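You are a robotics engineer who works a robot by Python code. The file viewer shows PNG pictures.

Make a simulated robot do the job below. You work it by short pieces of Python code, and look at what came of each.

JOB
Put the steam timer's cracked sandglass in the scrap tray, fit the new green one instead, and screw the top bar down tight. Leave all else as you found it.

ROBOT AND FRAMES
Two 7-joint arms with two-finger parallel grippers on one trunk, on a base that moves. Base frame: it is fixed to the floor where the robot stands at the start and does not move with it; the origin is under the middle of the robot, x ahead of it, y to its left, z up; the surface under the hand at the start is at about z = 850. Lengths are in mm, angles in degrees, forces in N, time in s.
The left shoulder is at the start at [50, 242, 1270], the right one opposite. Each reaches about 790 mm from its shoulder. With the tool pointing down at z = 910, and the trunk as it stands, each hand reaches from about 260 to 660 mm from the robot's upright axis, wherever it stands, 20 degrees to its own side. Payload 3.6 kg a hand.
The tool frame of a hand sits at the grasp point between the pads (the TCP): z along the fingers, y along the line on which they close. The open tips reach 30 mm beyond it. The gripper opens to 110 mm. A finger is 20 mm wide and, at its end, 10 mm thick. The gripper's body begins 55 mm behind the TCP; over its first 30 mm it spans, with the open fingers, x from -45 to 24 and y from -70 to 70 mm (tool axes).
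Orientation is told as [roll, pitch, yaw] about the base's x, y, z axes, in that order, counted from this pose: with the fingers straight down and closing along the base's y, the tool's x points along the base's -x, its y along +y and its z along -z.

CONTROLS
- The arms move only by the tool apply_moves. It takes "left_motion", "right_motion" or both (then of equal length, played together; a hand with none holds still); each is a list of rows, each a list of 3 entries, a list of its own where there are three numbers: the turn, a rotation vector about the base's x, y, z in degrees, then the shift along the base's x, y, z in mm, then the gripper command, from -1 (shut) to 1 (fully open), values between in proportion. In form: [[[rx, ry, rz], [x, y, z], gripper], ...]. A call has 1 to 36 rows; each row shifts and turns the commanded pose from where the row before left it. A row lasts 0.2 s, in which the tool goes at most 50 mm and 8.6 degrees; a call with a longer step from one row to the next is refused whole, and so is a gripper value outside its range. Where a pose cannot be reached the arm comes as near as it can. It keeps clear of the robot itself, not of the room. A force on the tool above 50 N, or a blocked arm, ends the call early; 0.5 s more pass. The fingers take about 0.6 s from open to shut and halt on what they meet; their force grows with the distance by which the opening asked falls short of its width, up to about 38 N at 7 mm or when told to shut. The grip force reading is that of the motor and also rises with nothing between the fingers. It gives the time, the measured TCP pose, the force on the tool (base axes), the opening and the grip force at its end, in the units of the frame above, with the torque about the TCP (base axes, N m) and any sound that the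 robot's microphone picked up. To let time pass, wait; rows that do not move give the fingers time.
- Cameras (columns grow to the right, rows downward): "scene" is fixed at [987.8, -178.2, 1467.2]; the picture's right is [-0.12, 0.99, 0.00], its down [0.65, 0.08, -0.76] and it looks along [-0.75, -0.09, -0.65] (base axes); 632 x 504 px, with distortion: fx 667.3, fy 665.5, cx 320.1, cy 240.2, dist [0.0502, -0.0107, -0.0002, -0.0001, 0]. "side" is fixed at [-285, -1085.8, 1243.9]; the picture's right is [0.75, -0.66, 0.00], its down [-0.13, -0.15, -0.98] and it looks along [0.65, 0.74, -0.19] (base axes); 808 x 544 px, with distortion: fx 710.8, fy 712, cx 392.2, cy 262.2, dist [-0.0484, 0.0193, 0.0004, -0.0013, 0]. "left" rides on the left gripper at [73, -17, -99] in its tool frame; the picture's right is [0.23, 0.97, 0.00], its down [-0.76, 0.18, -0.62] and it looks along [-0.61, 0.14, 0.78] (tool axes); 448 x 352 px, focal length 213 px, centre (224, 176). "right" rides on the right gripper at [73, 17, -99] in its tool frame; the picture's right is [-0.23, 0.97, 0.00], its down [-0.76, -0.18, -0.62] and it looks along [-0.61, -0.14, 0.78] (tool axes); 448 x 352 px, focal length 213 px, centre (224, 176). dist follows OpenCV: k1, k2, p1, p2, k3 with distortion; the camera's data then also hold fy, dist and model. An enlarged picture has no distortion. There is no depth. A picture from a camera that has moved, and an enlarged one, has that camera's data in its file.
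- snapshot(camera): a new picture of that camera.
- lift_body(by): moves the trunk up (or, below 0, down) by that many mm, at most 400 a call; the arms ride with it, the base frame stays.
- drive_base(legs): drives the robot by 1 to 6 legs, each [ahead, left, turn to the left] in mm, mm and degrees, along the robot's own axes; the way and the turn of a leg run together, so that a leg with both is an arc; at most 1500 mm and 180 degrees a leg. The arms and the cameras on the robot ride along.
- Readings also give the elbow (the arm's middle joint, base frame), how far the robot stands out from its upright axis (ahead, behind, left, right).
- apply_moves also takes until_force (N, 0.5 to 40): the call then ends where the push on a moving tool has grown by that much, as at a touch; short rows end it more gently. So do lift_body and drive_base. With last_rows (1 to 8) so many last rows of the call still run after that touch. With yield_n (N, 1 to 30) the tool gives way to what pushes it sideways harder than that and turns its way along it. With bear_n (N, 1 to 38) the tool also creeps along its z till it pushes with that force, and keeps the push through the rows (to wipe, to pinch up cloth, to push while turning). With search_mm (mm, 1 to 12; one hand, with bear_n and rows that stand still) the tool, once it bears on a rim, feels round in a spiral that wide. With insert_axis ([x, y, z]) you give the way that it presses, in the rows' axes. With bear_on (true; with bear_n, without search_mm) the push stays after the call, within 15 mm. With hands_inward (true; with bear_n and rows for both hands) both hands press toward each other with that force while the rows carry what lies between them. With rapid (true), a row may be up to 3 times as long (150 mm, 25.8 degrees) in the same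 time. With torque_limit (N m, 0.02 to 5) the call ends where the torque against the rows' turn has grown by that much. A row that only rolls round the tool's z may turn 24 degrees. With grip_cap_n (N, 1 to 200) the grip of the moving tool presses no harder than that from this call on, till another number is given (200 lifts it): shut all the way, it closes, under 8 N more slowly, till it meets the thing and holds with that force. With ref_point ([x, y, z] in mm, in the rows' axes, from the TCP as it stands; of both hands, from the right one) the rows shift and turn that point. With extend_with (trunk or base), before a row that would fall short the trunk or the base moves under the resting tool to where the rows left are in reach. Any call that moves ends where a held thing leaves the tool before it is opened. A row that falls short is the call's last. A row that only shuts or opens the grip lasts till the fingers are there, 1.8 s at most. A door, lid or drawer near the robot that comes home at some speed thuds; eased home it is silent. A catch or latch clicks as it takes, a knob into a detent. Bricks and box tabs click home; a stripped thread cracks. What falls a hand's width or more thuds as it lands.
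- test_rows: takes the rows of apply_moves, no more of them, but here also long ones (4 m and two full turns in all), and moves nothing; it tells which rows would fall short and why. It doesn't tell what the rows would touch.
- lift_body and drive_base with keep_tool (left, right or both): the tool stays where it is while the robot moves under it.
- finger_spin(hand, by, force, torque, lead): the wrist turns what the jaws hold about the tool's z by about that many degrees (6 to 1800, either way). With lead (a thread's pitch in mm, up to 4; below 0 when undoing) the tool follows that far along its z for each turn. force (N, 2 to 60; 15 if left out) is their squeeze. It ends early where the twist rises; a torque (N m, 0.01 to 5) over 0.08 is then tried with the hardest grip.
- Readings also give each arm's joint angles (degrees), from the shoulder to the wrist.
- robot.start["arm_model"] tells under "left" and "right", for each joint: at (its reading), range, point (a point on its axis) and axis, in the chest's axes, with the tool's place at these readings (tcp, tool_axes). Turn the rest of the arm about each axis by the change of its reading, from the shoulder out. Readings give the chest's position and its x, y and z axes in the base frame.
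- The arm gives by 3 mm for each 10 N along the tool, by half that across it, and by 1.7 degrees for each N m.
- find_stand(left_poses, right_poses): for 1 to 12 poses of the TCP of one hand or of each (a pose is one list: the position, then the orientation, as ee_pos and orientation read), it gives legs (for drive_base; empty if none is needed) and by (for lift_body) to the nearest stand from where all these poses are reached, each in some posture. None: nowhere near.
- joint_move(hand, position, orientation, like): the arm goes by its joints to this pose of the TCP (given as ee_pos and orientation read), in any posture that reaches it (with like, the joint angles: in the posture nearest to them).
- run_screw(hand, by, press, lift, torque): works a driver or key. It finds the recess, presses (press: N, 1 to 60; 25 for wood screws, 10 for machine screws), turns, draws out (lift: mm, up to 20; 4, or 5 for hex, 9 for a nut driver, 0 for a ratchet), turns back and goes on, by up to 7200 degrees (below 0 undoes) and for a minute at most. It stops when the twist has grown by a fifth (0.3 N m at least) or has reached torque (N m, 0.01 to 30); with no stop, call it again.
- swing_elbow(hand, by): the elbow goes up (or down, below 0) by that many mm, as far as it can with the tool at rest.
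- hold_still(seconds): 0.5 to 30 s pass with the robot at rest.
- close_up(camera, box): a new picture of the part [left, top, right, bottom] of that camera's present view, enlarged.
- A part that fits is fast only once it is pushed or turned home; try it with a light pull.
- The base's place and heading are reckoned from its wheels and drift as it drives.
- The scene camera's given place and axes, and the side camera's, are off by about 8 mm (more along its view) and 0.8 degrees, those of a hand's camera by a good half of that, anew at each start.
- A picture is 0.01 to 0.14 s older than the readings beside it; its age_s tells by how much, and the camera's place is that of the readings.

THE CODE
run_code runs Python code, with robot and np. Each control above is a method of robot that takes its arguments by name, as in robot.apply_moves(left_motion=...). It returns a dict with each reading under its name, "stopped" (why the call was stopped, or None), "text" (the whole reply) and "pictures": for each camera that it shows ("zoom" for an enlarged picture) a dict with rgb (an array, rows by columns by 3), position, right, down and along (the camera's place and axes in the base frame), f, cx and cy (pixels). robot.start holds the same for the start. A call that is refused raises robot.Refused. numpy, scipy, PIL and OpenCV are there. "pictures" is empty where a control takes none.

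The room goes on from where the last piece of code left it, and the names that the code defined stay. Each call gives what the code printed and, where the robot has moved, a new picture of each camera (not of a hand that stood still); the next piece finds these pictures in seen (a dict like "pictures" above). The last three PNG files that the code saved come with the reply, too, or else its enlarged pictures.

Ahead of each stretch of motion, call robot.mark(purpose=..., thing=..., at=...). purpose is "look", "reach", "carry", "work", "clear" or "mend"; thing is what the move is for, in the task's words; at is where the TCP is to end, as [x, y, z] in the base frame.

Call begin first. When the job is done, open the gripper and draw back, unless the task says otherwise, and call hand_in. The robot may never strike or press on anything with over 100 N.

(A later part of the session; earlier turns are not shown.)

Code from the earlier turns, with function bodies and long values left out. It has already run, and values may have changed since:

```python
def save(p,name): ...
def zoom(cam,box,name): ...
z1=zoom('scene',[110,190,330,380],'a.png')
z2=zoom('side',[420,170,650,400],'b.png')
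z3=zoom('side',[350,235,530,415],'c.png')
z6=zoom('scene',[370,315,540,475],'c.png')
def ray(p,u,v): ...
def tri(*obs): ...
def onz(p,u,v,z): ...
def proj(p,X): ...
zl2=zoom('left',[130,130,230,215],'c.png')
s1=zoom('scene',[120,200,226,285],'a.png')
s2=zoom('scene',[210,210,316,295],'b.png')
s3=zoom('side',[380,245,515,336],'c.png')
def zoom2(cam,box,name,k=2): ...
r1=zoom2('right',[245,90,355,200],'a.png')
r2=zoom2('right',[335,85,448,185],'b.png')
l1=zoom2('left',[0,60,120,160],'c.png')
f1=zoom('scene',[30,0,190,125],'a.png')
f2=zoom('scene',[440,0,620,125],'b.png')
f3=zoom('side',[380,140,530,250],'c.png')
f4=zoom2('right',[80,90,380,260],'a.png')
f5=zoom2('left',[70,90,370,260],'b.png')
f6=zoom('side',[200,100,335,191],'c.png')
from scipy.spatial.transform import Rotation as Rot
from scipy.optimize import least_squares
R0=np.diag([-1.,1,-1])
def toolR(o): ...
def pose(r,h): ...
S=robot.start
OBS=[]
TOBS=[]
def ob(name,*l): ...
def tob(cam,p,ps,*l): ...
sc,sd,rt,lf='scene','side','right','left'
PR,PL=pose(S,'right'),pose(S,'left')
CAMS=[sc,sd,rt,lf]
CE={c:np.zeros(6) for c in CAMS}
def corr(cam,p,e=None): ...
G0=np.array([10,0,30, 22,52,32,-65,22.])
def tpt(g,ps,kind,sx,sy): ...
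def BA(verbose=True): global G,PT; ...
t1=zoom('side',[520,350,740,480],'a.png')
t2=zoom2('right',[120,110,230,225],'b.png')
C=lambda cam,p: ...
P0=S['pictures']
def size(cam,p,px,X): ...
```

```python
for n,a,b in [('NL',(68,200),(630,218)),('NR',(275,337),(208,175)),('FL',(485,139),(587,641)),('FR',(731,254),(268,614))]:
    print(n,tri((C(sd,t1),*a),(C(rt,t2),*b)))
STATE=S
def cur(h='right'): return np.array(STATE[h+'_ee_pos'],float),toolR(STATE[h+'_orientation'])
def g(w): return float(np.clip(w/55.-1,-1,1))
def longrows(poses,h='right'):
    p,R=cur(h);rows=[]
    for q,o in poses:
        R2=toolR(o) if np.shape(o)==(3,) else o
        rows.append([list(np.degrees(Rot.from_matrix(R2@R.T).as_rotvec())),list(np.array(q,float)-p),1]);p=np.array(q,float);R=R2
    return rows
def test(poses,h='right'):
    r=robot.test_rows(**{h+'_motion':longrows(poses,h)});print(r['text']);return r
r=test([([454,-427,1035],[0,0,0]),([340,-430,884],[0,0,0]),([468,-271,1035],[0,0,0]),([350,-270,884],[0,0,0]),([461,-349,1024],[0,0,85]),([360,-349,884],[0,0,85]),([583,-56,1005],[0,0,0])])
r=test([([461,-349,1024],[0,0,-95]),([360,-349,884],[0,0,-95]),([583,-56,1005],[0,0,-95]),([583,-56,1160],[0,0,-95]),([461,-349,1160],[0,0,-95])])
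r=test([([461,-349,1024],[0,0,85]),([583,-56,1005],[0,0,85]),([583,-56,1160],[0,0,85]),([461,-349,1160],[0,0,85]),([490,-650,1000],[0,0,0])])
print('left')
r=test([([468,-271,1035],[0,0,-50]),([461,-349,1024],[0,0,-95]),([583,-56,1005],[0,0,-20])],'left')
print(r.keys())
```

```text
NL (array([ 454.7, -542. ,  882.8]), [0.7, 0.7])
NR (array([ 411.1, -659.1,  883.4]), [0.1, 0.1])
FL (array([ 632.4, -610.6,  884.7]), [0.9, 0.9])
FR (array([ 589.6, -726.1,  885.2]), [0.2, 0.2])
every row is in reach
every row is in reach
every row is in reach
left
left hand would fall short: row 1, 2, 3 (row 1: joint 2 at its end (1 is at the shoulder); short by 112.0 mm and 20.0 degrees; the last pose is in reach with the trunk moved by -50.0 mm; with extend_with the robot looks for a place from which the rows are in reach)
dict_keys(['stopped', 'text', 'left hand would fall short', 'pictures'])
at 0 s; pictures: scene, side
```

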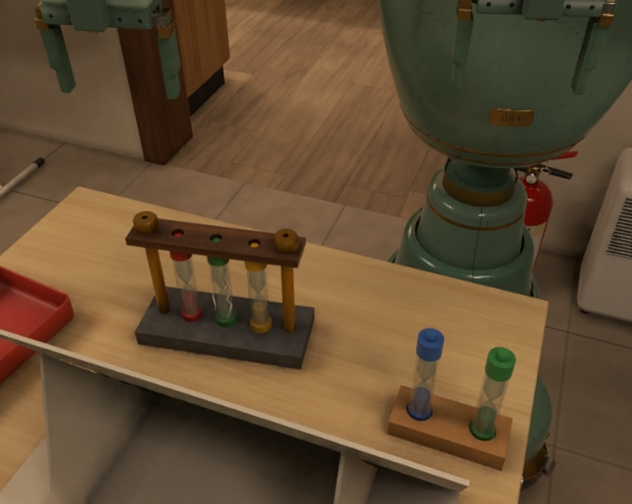

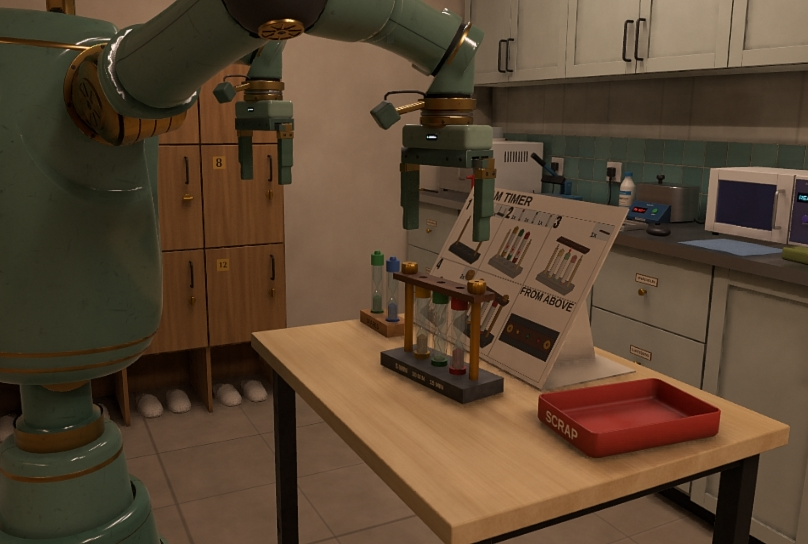

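```python
from scipy.spatial.transform import Slerp
GR=1.0
def show(r,h='right'):
    global STATE
    STATE=r
    print('t',r['clock'],'stop',r['stopped'],'| pos',r[h+'_ee_pos'],'ori',r[h+'_orientation'],'| F',r[h+'_contact_force'],'T',r[h+'_torque'],'| open',r[h+'_opening'],'gf',r[h+'_grasp_force'],'| q',r[h+'_joint angles'])
def path(wps,v=42.,w=8.0,blend=25.,vend=10.,vstart=14.,acc=14.,start=None):
    """wps: (pos, ori or R, grip). rounded corners, eased ends -> rows"""
    p,R=cur() if start is None else start
    P=[p];Rs=[R];Gs=[GR]
    for q,o,gg in wps:
        P.append(np.array(q,float));Rs.append(Rs[-1] if o is None else (toolR(o) if np.shape(o)==(3,) else o));Gs.append(Gs[-1] if gg is None else gg)
    P=np.array(P)
    L=[max(np.linalg.norm(P[i+1]-P[i]),np.degrees(Rot.from_matrix(Rs[i+1]@Rs[i].T).magnitude())*v/w,1e-3) for i in range(len(P)-1)]
    s=np.r_[0,np.cumsum(L)];T=s[-1];sl=Slerp(s,Rot.from_matrix(Rs))
    n=1
    while True:
        st=np.array([min(v,vstart+acc*i,vend+acc*(n-1-i)) for i in range(n)])
        if st.sum()>=T: break
        n+=1
    ss=np.minimum(np.cumsum(st*T/st.sum()),T);rows=[]
    for x in ss:
        b=min(blend,x,T-x);xs=np.clip(np.linspace(x-b,x+b,11),0,T)
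        q=np.array([np.interp(xs,s,P[:,k]).mean() for k in range(3)]);R2=sl(xs).mean().as_matrix()
        rows.append([np.degrees(Rot.from_matrix(R2@R.T).as_rotvec()).tolist(),(q-p).tolist(),float(np.interp(x,s,Gs))]);p,R=q,R2
    return rows
def run(rows,**k):
    global GR
    r=robot.apply_moves(right_motion=rows,**k);GR=rows[-1][2];show(r);return r
def still(n,gg=None): return [[[0,0,0],[0,0,0],GR if gg is None else gg] for _ in range(n)]
nR=PT['nutR'].copy();nL=PT['nutL'].copy()
tgt=[nR[0],nR[1],1036]
robot.mark(purpose='reach',thing='right nut of the top bar',at=[float(x) for x in tgt])
rows=path([([nR[0],nR[1],1078],[0,0,0],g(46)),(tgt,None,None)],blend=20);print(len(rows))
r=run(rows)
a1=zoom2('right',[150,90,310,216],'a.png')
a2=zoom('scene',[100,165,206,250],'b.png')
a3=zoom('side',[410,235,545,326],'c.png')
print(proj(C(rt,a1),nR),proj(C(sc,a2),nR),proj(C(sd,a3),nR))
```

```text
7
t 2.0 stop None | pos [452.9, -424.7, 1036.0] ori [0.1, 0.0, -0.1] | F [-0.4, 0.6, 0.2] T [-0.01, -0.02, 0.0] | open 46.0 gf 0.0 | q [-46.1, 123.6, 25.3, 96.2, 129.2, -69.6, 41.5]
[424.12723187 378.29516589] [265.76399505 309.71651557] [398.39061879 277.53629958]
at 2 s; pictures: scene, right, side, a.png, b.png, c.png
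```

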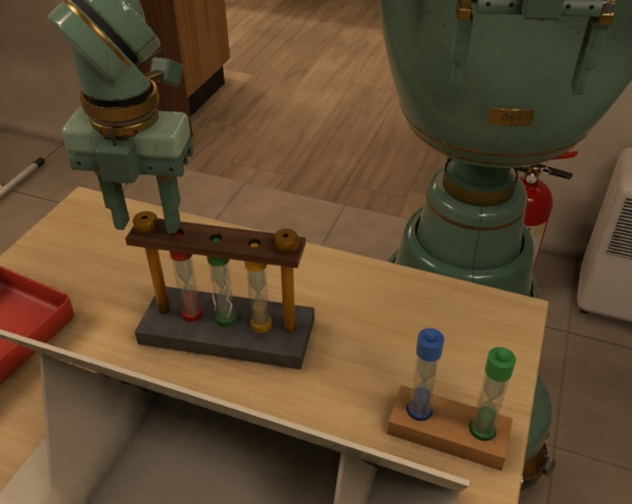

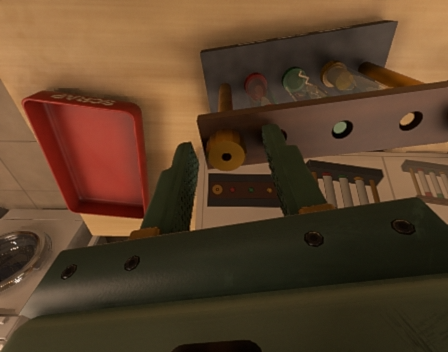

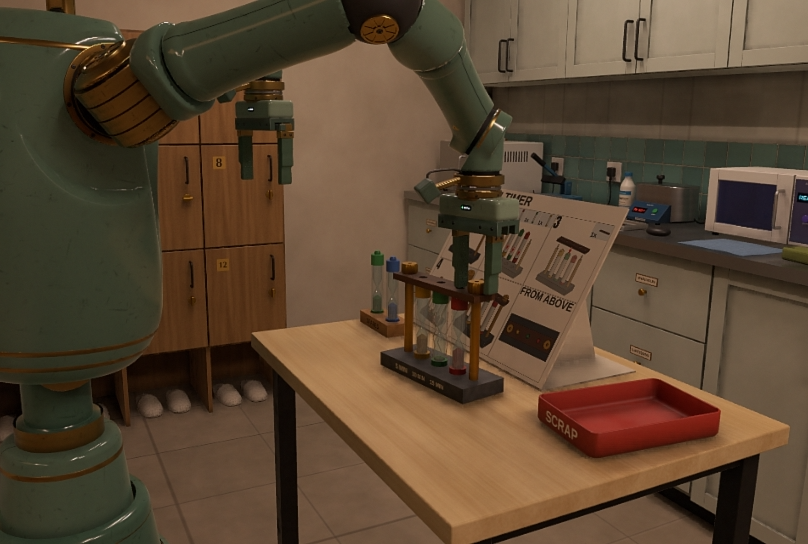

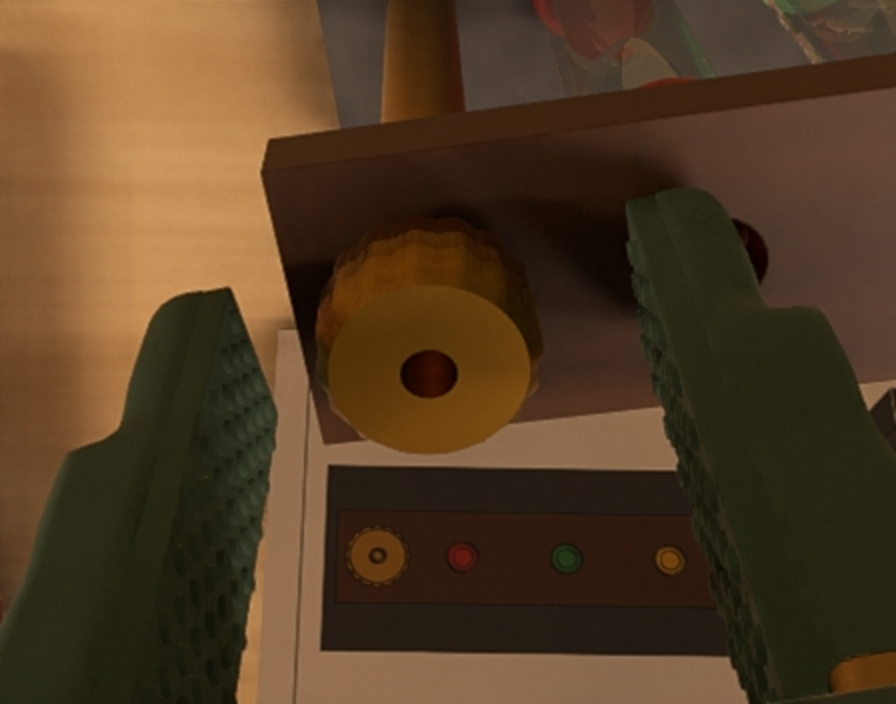

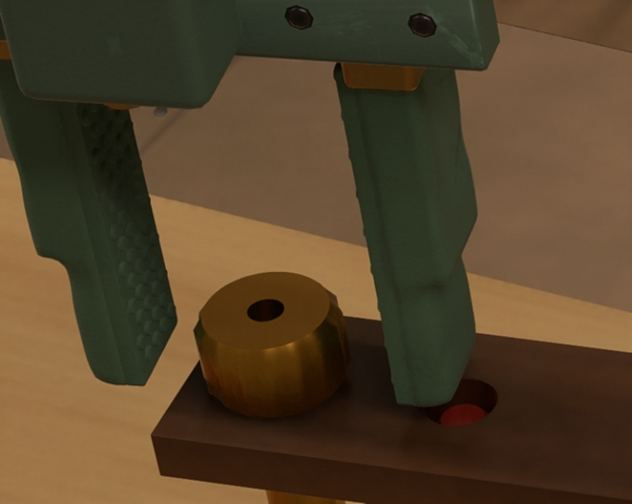

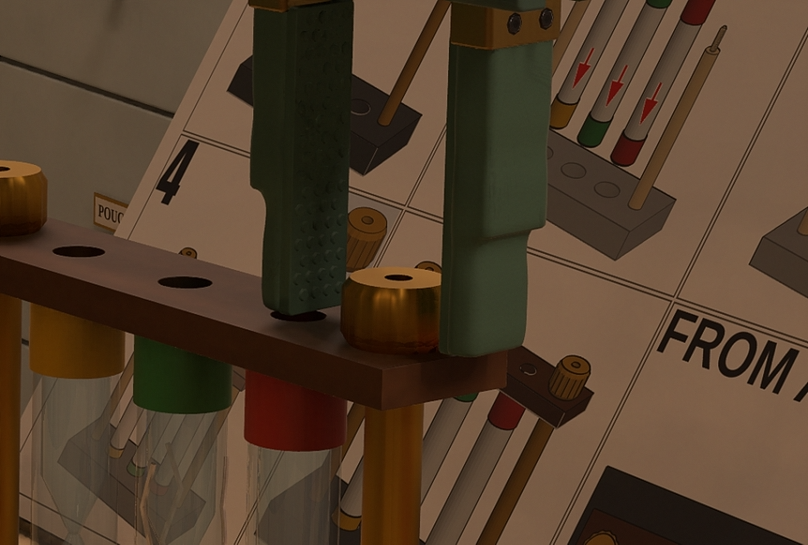

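```python
print(r['text'])
PA=pose(r,'right')
ob('nutR',(rt,a1,429,374));ob('barNRt',(rt,a1,263,175));ob('barNRb',(rt,a1,269,139));ob('barFRt',(rt,a1,326,445))
tob(rt,a1,PA,(229,288,'tip',1,-1),(277,413,'tip',-1,-1),(628,202,'tip',1,1))
tob(sc,a2,PA,(144,385,'tip',-1,-1),(176,324,'tip',1,-1),(398,403,'tip',-1,1),(299,17,'b',-1,1),(422,25,'a',-1,1))
tob(sd,a3,PA,(286,315,'tip',1,1),(440,353,'tip',1,-1))
BA()
```

```text
clock: 2.0
left_ee_pos: [345.9, -44.6, 1168.6]
left_orientation: [0.0, 0.0, 0.0]
left_contact_force: [-0.3, 0.0, -0.1]
left_torque: [0.02, 0.02, -0.01]
left_opening: 110.0
left_grasp_force: 0.1
left_joint angles: [113.5, 6.1, -92.2, 102.8, 140.7, -103.6, 128.1]
left_elbow: [345.4, 245.4, 1372.1]
right_ee_pos: [452.9, -424.7, 1036.0]
right_orientation: [0.1, 0.0, -0.1]
right_contact_force: [-0.4, 0.6, 0.2]
right_torque: [-0.01, -0.02, 0.0]
right_opening: 46.0
right_grasp_force: 0.0
right_joint angles: [-46.1, 123.6, 25.3, 96.2, 129.2, -69.6, 41.5]
right_elbow: [206.6, -494.8, 1364.6]
right joints allow a turn about the tool's z of: [160.0, -220.0]
trunk travel left (down, up): [-384.0, 379.0]
robot x, y, heading: [0.4, -2.9, 0.1]
stands out: [511.0, 270.0, 308.0, 570.0]
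chest position: [30.3, -1.1, 1271.1]
chest axes: [[0.9966, 0.0001, -0.0825], [-0.0001, 1.0, 0.0002], [0.0825, -0.0002, 0.9966]]
rms 0.5194007355070179
{'scene': array([ 0.32,  0.41,  0.22, -0.31,  3.37, -5.57]), 'side': array([-0.14, -0.12, -0.32,  4.05,  2.21,  9.23]), 'right': array([ 0.23,  0.37, -0.03, -4.  , -1.1 ,  3.21]), 'left': array([ 0.35,  0.33,  0.03, -1.4 ,  4.45, -2.31])}
[  9.4   0.9  30.   22.8  45.9  25.2 -63.7  22.6]
barFLb [ 488.3 -256.   993.1]
barFLt [ 488.5 -255.8 1002.9]
barFRb [ 471.4 -445.2  992.3]
barFRt [ 472.1 -444.5 1002.3]
barNLb [ 449.3 -252.6  992.8]
barNLt [ 449.3 -252.5 1002.5]
barNRb [ 432.3 -441.3  992.7]
barNRt [ 432.6 -441.1 1002.2]
baseFLb [ 508.  -252.4  852.7]
baseFLt [ 507.7 -252.1  874.8]
baseFRb [ 491.5 -451.3  852. ]
baseFRt [ 491.2 -451.   873.5]
baseNLb [ 429.6 -245.7  851.9]
baseNLt [ 429.6 -245.5  873.7]
baseNRb [ 412.1 -444.2  851.7]
baseNRt [ 411.2 -444.7  874.1]
hG [ 460.5 -348.7 1002.5]
hR [ 456.5 -391.5 1002.3]
hY [ 464.4 -305.9 1002.7]
nutL [ 467.4 -271.2 1018.8]
nutR [ 453.5 -426.4 1018.5]
rackFRt [ 582.8 -150.7  873.2]
rackNLt [564.2 -22.8 873.9]
rackNRb [ 535.2 -138.3  850.9]
rackNRt [ 535.1 -138.3  873.6]
spB [ 565.8 -119.3  994.8]
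spG [581.8 -55.3 994.5]
at 2 s; pictures: none, as the robot has not moved
```

```python
nR=PT['nutR'].copy();nL=PT['nutL'].copy()
p,R=cur()
r=run([[[0,0,0],(np.array([nR[0],nR[1],1035])-p).tolist(),g(35)]])
robot.mark(purpose='work',thing='right nut of the top bar',at=[float(nR[0]),float(nR[1]),1040])
r=robot.finger_spin(hand='right',by=-720,force=20,torque=0.6,lead=-1.25);show(r);print(r['text'])
a2=zoom('scene',[100,165,206,250],'b.png')
a3=zoom('side',[410,235,545,326],'c.png')
```

```text
t 2.8 stop None | pos [452.7, -426.5, 1036.0] ori [0.1, 0.0, -0.1] | F [0.6, -0.9, -0.1] T [-0.01, 0.01, 0.0] | open 35.2 gf 0.1 | q [-46.3, 123.5, 25.4, 95.9, 129.4, -69.6, 41.2]
t 31.2 stop None | pos [453.3, -425.9, 1038.5] ori [0.3, 0.0, -179.6] | F [-0.4, -0.7, 0.0] T [0.0, -0.01, 0.0] | open 39.8 gf 0.0 | q [-52.7, 117.4, 38.4, 96.3, 125.2, -79.3, -133.3]
clock: 31.2
left_ee_pos: [346.1, -44.8, 1168.4]
left_orientation: [0.0, 0.0, 0.0]
left_contact_force: [-0.3, -0.2, -0.2]
left_mean force: [0.06, 0.01, 0.42]
left_torque: [0.01, -0.02, 0.03]
left_opening: 110.0
left_grasp_force: 0.0
left_joint angles: [113.6, 6.1, -92.2, 102.8, 140.8, -103.6, 128.2]
left_elbow: [345.4, 245.4, 1372.1]
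right_ee_pos: [453.3, -425.9, 1038.5]
right_orientation: [0.3, 0.0, -179.6]
right_contact_force: [-0.4, -0.7, 0.0]
right_mean force: [0.03, -0.54, -1.97]
right_torque: [0.0, -0.01, 0.0]
right_opening: 39.8
right_grasp_force: 0.0
right_joint angles: [-52.7, 117.4, 38.4, 96.3, 125.2, -79.3, -133.3]
right_elbow: [197.0, -511.1, 1337.4]
trunk travel left (down, up): [-384.0, 379.0]
robot x, y, heading: [0.4, -2.9, 0.1]
stands out: [554.0, 270.0, 308.0, 584.0]
chest position: [31.6, -0.6, 1270.4]
chest axes: [[0.9965, 0.0001, -0.0831], [-0.0001, 1.0, 0.0004], [0.0831, -0.0004, 0.9965]]
fingers rolled: -720.0
strokes: 5
at 31 s; pictures: scene, right, side, b.png, c.png
```

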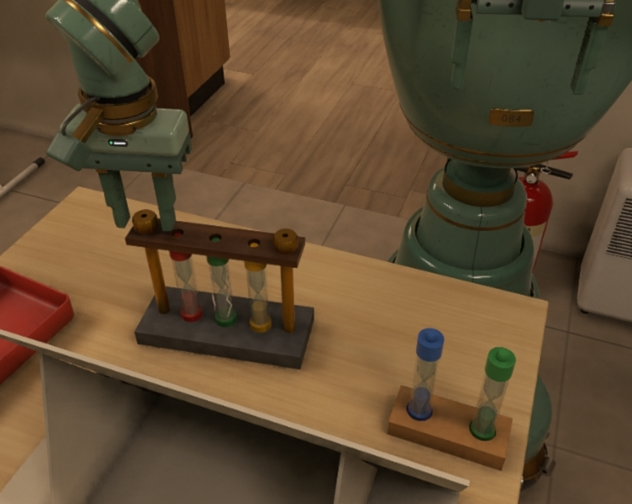

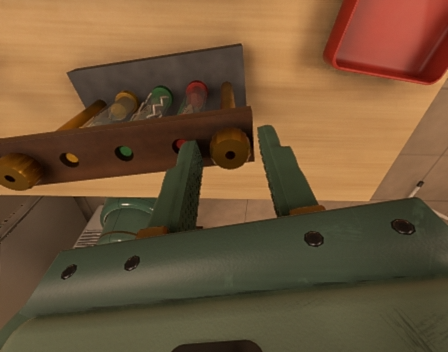

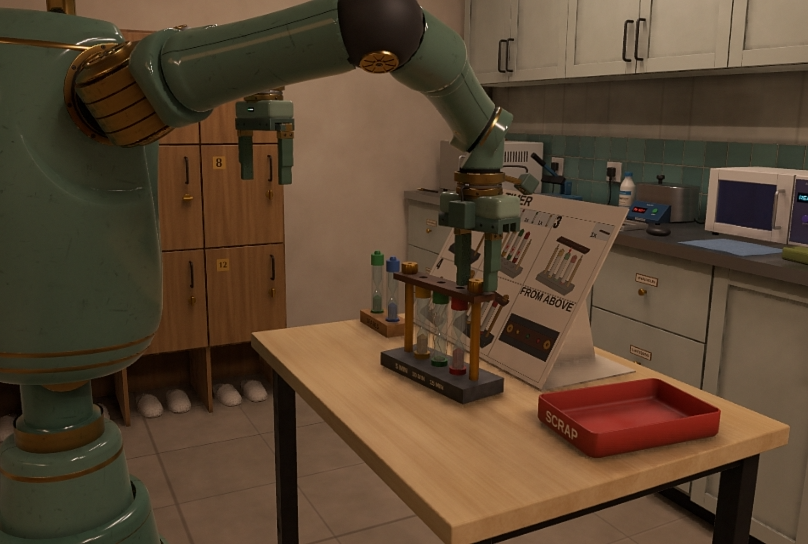

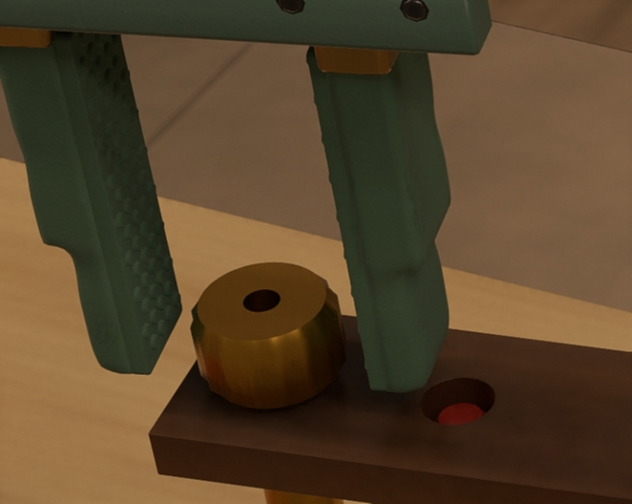

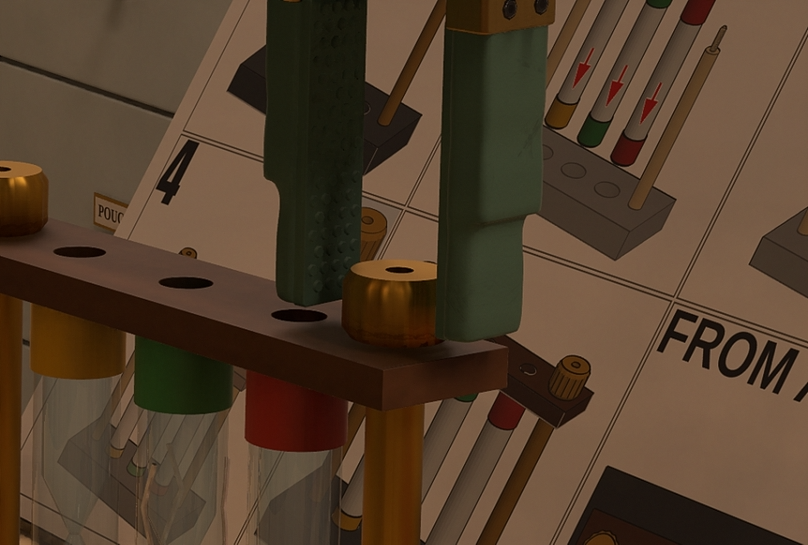

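```python
b1=zoom2('right',[150,70,310,196],'a.png');b2,b3=a2,a3;PB=pose(r,'right')
robot.mark(purpose='work',thing='right nut of the top bar',at=[float(nR[0]),float(nR[1]),1043])
r=robot.finger_spin(hand='right',by=-1800,force=15,torque=0.6,lead=-1.0);show(r);print(r['text'][-400:])
a2=zoom('scene',[100,165,206,250],'b.png')
a3=zoom('side',[410,235,545,326],'c.png')
```

```text
t 62.2 stop it has come off its thread and is still held | pos [451.4, -428.7, 1045.5] ori [-0.2, 0.2, -159.0] | F [-0.7, 0.4, -0.2] T [0.01, 0.04, 0.02] | open 24.9 gf 14.6 | q [-53.0, 115.9, 40.6, 96.6, 125.5, -81.7, -153.3]
.6, 96.6, 125.5, -81.7, -153.3]
right_elbow: [191.5, -514.6, 1332.2]
trunk travel left (down, up): [-384.0, 379.0]
robot x, y, heading: [0.4, -2.9, 0.1]
stands out: [550.0, 270.0, 308.0, 587.0]
chest position: [31.5, -0.4, 1270.4]
chest axes: [[0.9965, 0.0, -0.083], [0.0, 1.0, 0.0003], [0.083, -0.0003, 0.9965]]
fingers rolled: -740.0
strokes: 5
stopped: it has come off its thread and is still held
at 62 s; pictures: scene, right, side, a.png, b.png, c.png
```

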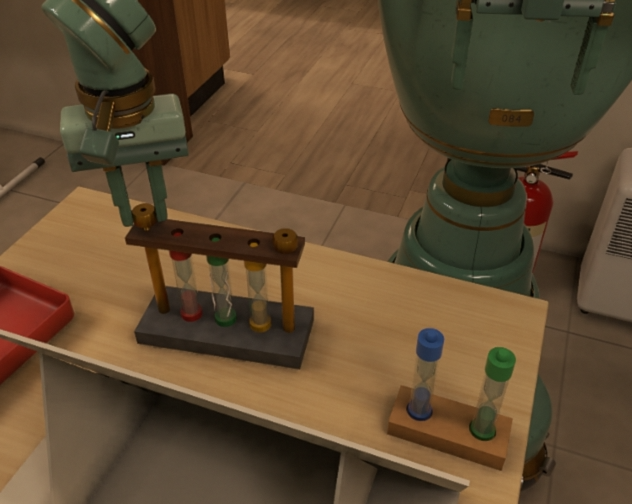

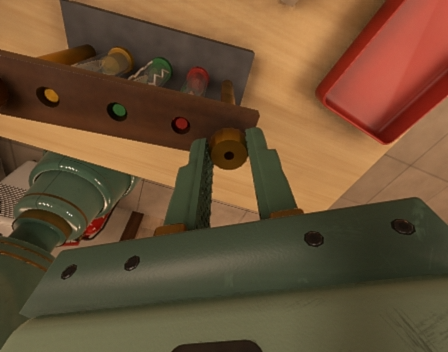

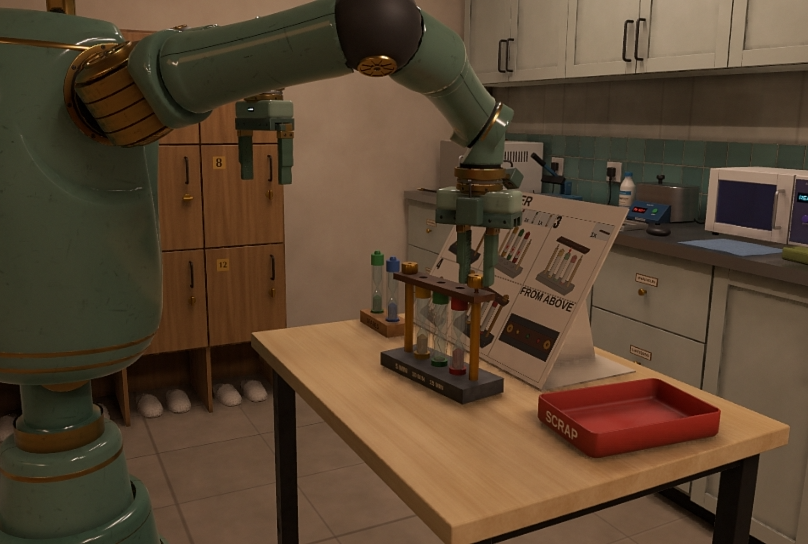

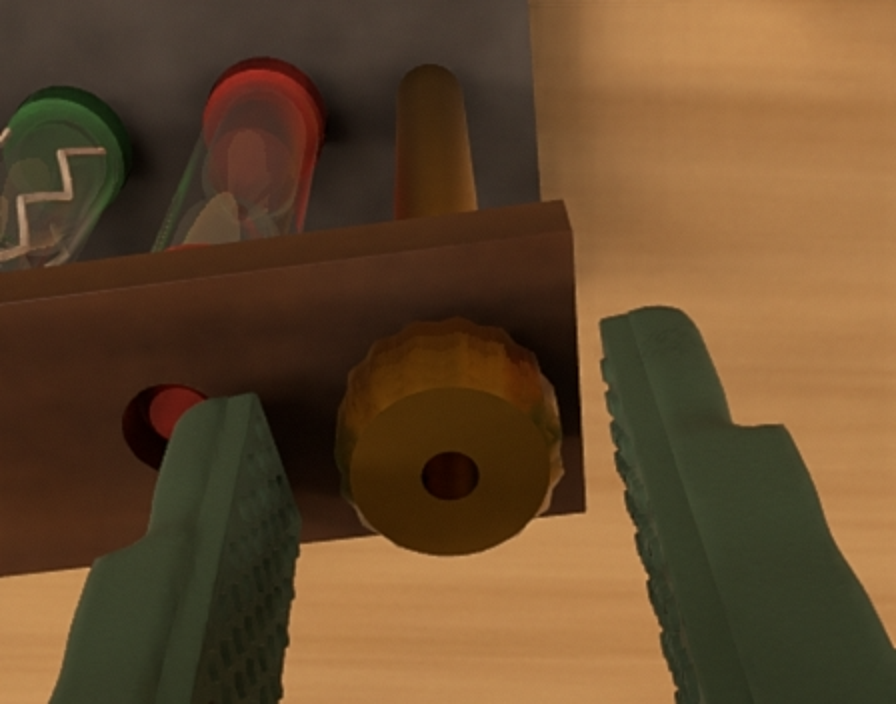

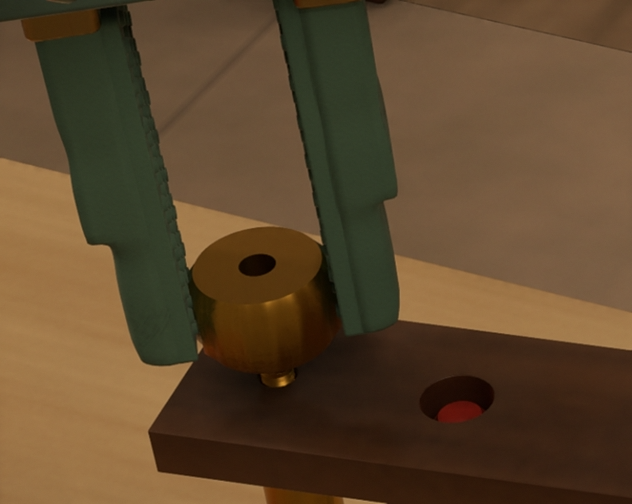

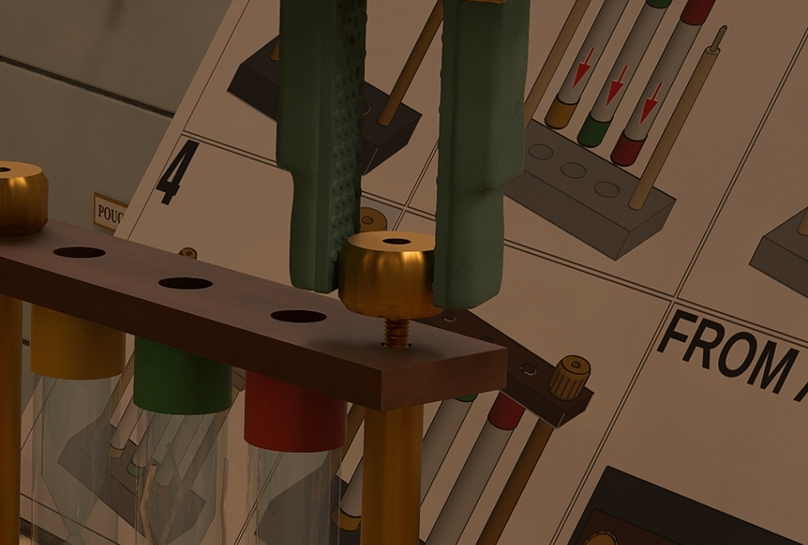

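```python
c1=zoom2('right',[150,70,310,196],'a.png')
X,e=tri((C(sc,a2),257,264),(C(sd,a3),397,241));p,R=cur();print('nut',X,e,'in tool',R.T@(X-p), proj(C(rt,c1),X))
GR=-1.0
spotR=np.array([365.,-490])
robot.mark(purpose='carry',thing='right nut of the top bar',at=[365,-490,886])
rows=path([([p[0]+.7,p[1]+.7,1078],R,-1),([385,-475,1060],[0,0,140],None),([*spotR,980],[0,0,80],None),([*spotR,891],[0,0,50],None)],vstart=8,blend=18);print(len(rows))
r=run(rows,grip_cap_n=15)
if not r['stopped']:
    r=run([[[0,0,0],[0,0,-1.5],-1]]*6,until_force=3)
a3=zoom('side',[400,350,535,441],'c.png')
```

```text
nut [ 451.8 -427.1 1027.7] [0.1, 0.1] in tool [ 0.88468153 -1.28822852 17.80780183] [439.89804309 486.39698949]
23
t 67.2 stop None | pos [365.8, -488.1, 892.0] ori [0.2, 0.0, 50.0] | F [0.3, 0.3, -0.4] T [-0.01, 0.03, -0.02] | open 24.9 gf 14.6 | q [-59.7, 113.1, 16.4, 96.7, 109.6, -46.4, -18.3]
t 68.9 stop None | pos [366.7, -487.3, 883.1] ori [0.2, 0.0, 50.0] | F [-0.2, 0.1, 1.0] T [0.01, 0.04, -0.01] | open 24.9 gf 14.0 | q [-61.3, 115.0, 15.6, 95.6, 110.5, -43.4, -19.8]
at 69 s; pictures: scene, right, side, a.png, c.png
```

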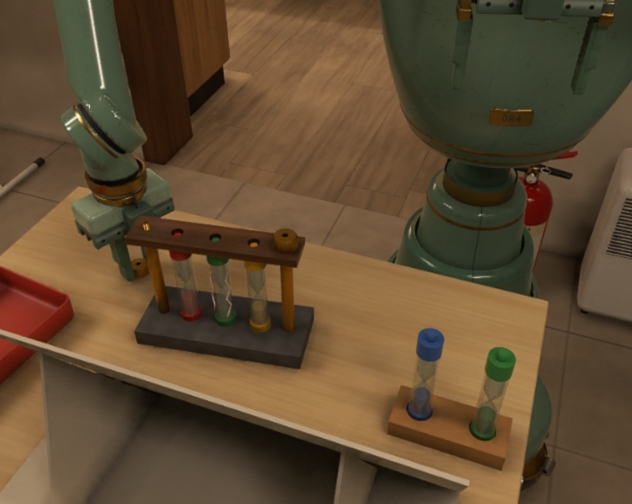

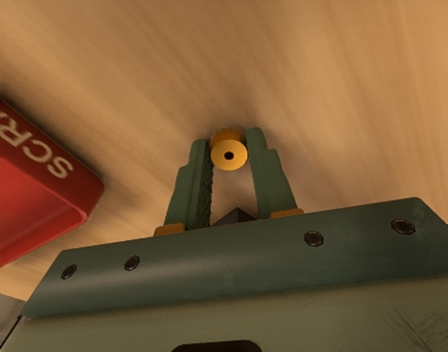

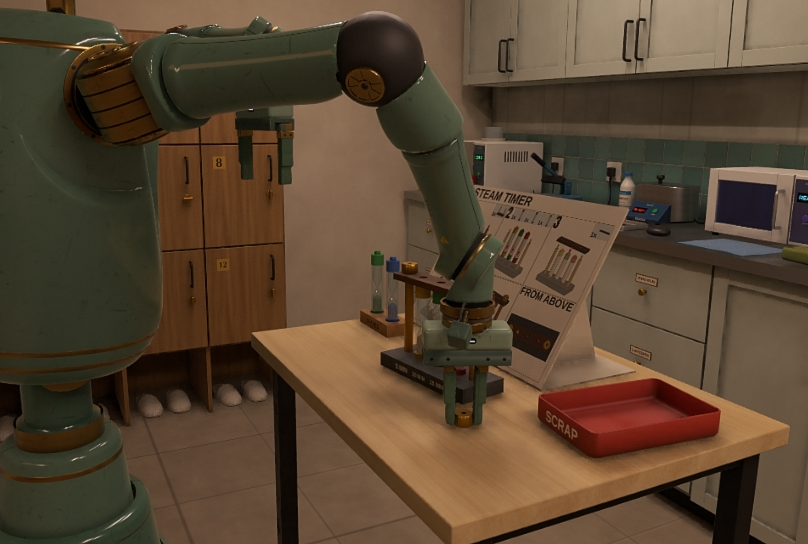

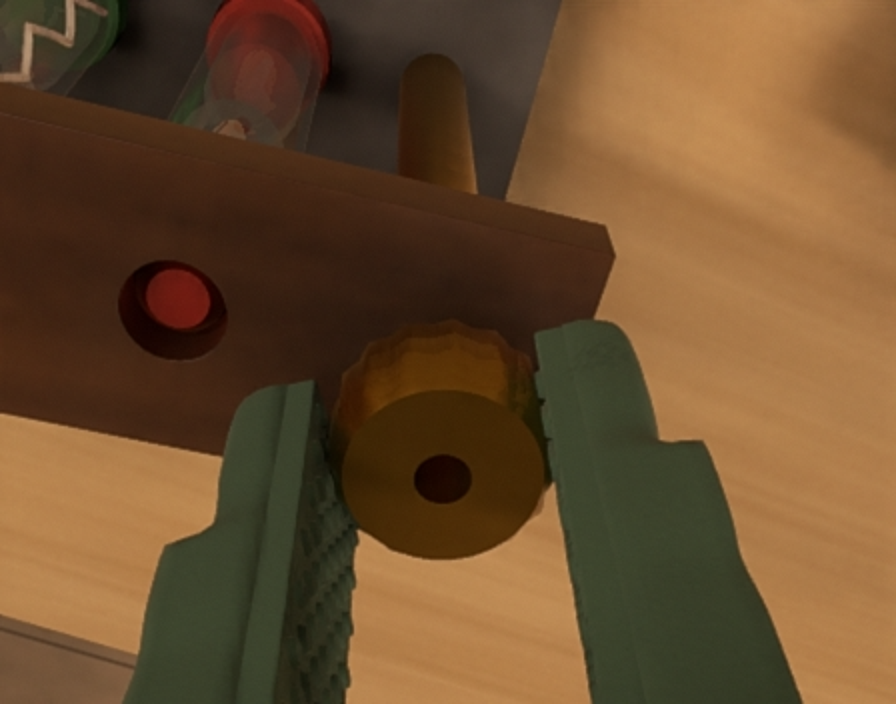

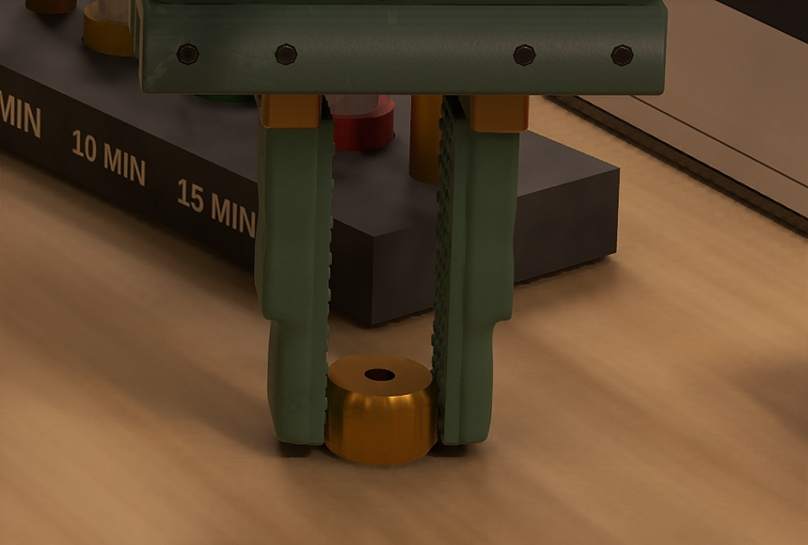

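```python
a2=zoom('scene',[90,205,196,290],'b.png')
a4=zoom('scene',[230,205,336,290],'a.png')
print(onz(C(sd,a3),380,375,868),onz(C(sd,a3),380,375,866)); print(r['text'])
```

```text
[ 363.6 -491.5  868. ] [ 367.1 -488.3  866. ]
clock: 68.9
left_ee_pos: [346.1, -44.6, 1168.5]
left_orientation: [0.0, 0.0, 0.0]
left_contact_force: [-0.1, -0.4, 0.1]
left_torque: [0.0, -0.04, -0.03]
left_opening: 110.0
left_grasp_force: 0.0
left_joint angles: [113.7, 6.1, -92.2, 102.8, 140.8, -103.7, 128.2]
left_elbow: [345.4, 245.4, 1372.1]
right_ee_pos: [366.7, -487.3, 883.1]
right_orientation: [0.2, 0.0, 50.0]
right_contact_force: [-0.2, 0.1, 1.0]
right_torque: [0.01, 0.04, -0.01]
right_opening: 24.9
right_grasp_force: 14.0
right_joint angles: [-61.3, 115.0, 15.6, 95.6, 110.5, -43.4, -19.8]
right_elbow: [185.3, -522.0, 1297.7]
right joints allow a turn about the tool's z of: [230.0, -150.0]
trunk travel left (down, up): [-384.0, 379.0]
robot x, y, heading: [0.4, -2.9, 0.1]
stands out: [425.0, 270.0, 308.0, 590.0]
chest position: [31.7, -0.3, 1270.3]
chest axes: [[0.9965, 0.0, -0.0832], [0.0, 1.0, 0.0001], [0.0832, -0.0001, 0.9965]]
at 69 s; pictures: b.png, a.png
```

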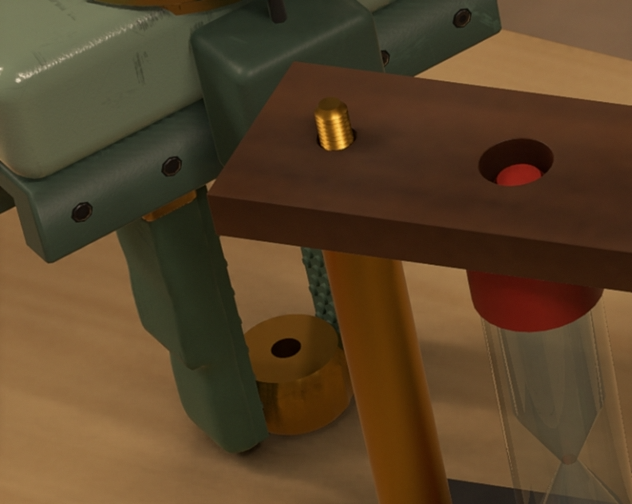

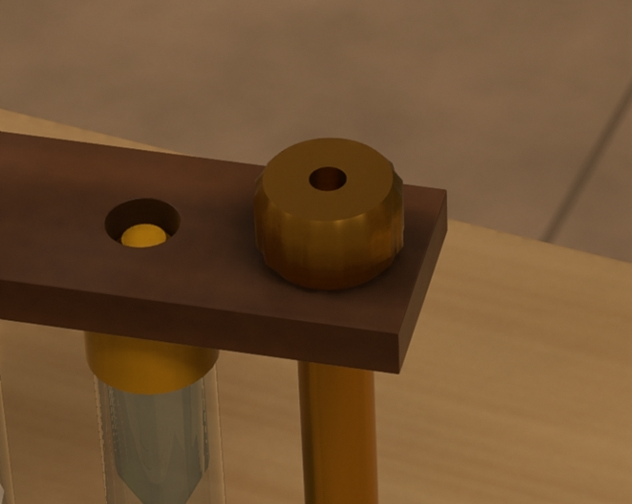

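```python
print(tri((C(sc,a2),286,348),(C(sd,a3),380,375)))
print('nutL now',onz(C(sc,a4),328,179,nL[2]),nL)
print('studR at bar',onz(C(sc,a2),337,136,1002.3))
PC=pose(r,'right');putR=PC
```

```text
(array([ 367.3, -488.6,  865.9]), [0.4, 0.4])
nutL now [ 466.9 -271.8 1018.8] [ 467.35833435 -271.21015728 1018.84484603]
studR at bar [ 452.1 -427.3 1002.3]
at 69 s; pictures: none, as the robot has not moved
```

```python
p,R=cur()
robot.mark(purpose='clear',thing='right nut of the top bar',at=[float(p[0]),float(p[1]),float(p[2])])
r=run(still(1,g(42)))
nL=np.array([466.9,-271.8,1018.8])
robot.mark(purpose='reach',thing='left nut of the top bar',at=[466.9,-271.8,1035])
p,R=cur()
rows=path([([p[0],p[1],930],R,None),([372,-465,1050],[0,0,45],None),([430,-350,1085],[0,0,40],None),([nL[0],nL[1],1078],[0,0,35],None),([nL[0],nL[1],1036],None,None)],blend=20);print(len(rows))
r=run(rows)
a1=zoom2('right',[150,70,310,196],'a.png')
a2=zoom('scene',[230,185,336,270],'b.png')
a3=zoom('side',[345,215,480,306],'c.png')
print(proj(C(rt,a1),nL),proj(C(sc,a2),nL),proj(C(sd,a3),nL))
```

```text
t 69.4 stop None | pos [366.7, -488.8, 882.6] ori [0.2, 0.0, 50.0] | F [1.1, 0.0, -0.2] T [0.01, -0.01, 0.01] | open 41.6 gf 0.1 | q [-61.4, 115.0, 15.6, 95.5, 110.5, -43.4, -19.8]
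13
t 72.6 stop None | pos [466.9, -270.4, 1036.3] ori [-0.4, 0.2, 35.0] | F [-0.4, -0.2, -0.2] T [0.04, -0.01, 0.02] | open 41.6 gf 0.0 | q [-55.0, 139.6, 38.6, 103.0, 126.5, -67.1, 30.1]
[439.53980151 477.30393864] [327.88773123 297.65696823] [386.1501634 288.5850281]
at 73 s; pictures: scene, right, side, a.png, b.png, c.png
```

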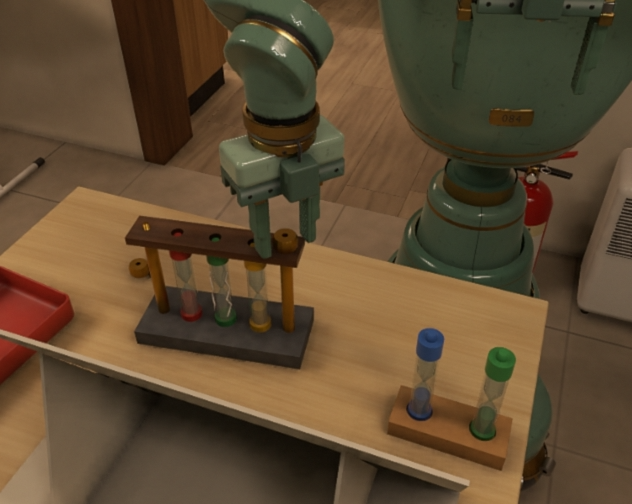

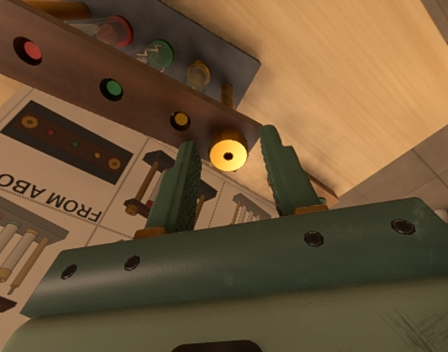

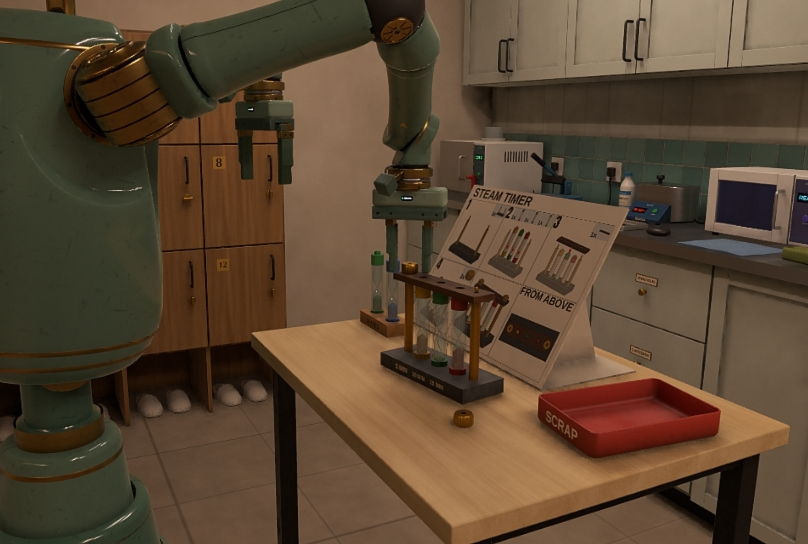

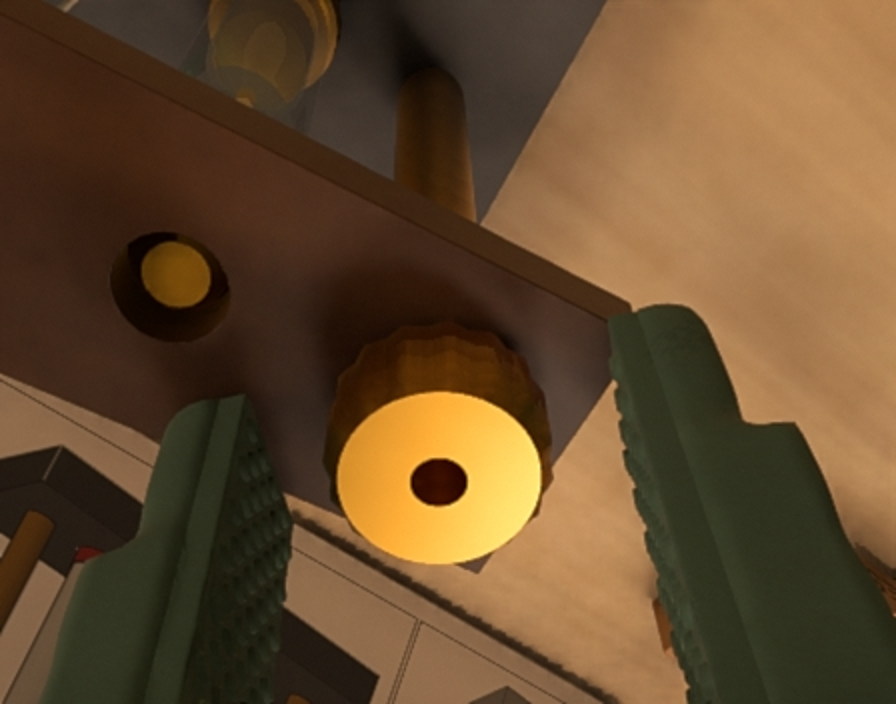

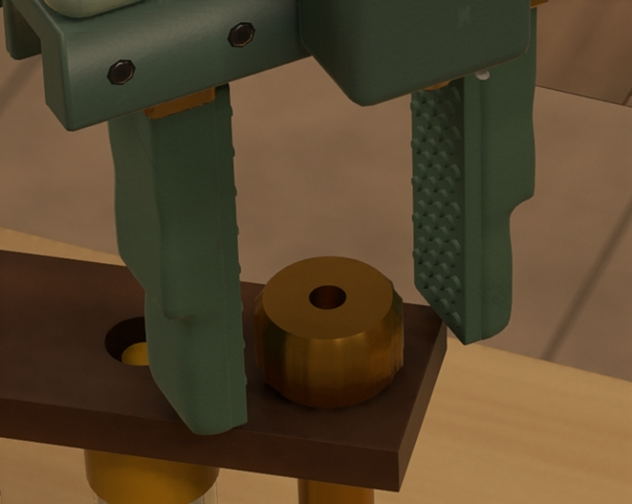

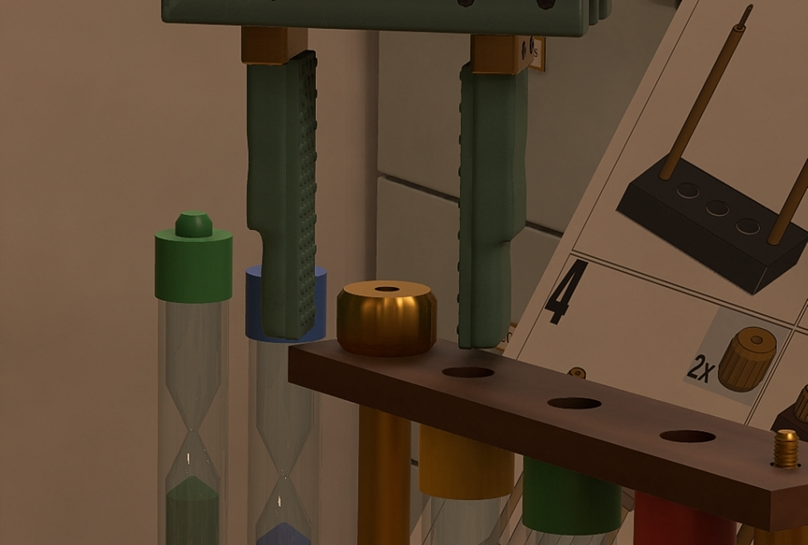

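```python
d1,d2,d3,PD=a1,a2,a3,pose(r,'right')
robot.mark(purpose='work',thing='left nut of the top bar',at=[466.9,-271.5,1044])
r=run([[[0,0,0],[0.3,-0.5,-0.8],g(35)]],grip_cap_n=200)
r=robot.finger_spin(hand='right',by=-1800,force=18,torque=0.6,lead=-1.0);show(r);print(r['text'][-130:])
a1=zoom2('right',[150,70,310,196],'a.png')
a2=zoom('scene',[230,185,336,270],'b.png')
a3=zoom('side',[365,215,500,306],'c.png')
```

```text
t 73.2 stop None | pos [466.8, -270.4, 1035.8] ori [-0.3, 0.1, 35.0] | F [0.3, 0.7, -0.2] T [-0.03, 0.02, -0.01] | open 34.7 gf 0.0 | q [-55.1, 139.6, 38.6, 103.0, 126.5, -67.0, 30.1]
t 132.9 stop None | pos [467.4, -270.7, 1038.5] ori [0.0, 0.2, -133.6] | F [-0.9, -0.9, 0.4] T [-0.03, 0.0, 0.02] | open 39.5 gf 0.0 | q [-65.1, 132.4, 54.6, 103.1, 122.1, -79.9, -154.1]
1.9]
chest axes: [[0.9966, -0.0001, -0.0819], [0.0001, 1.0, 0.0001], [0.0819, -0.0001, 0.9966]]
fingers rolled: -1450.0
strokes: 9
at 133 s; pictures: scene, right, side, a.png, b.png, c.png
```

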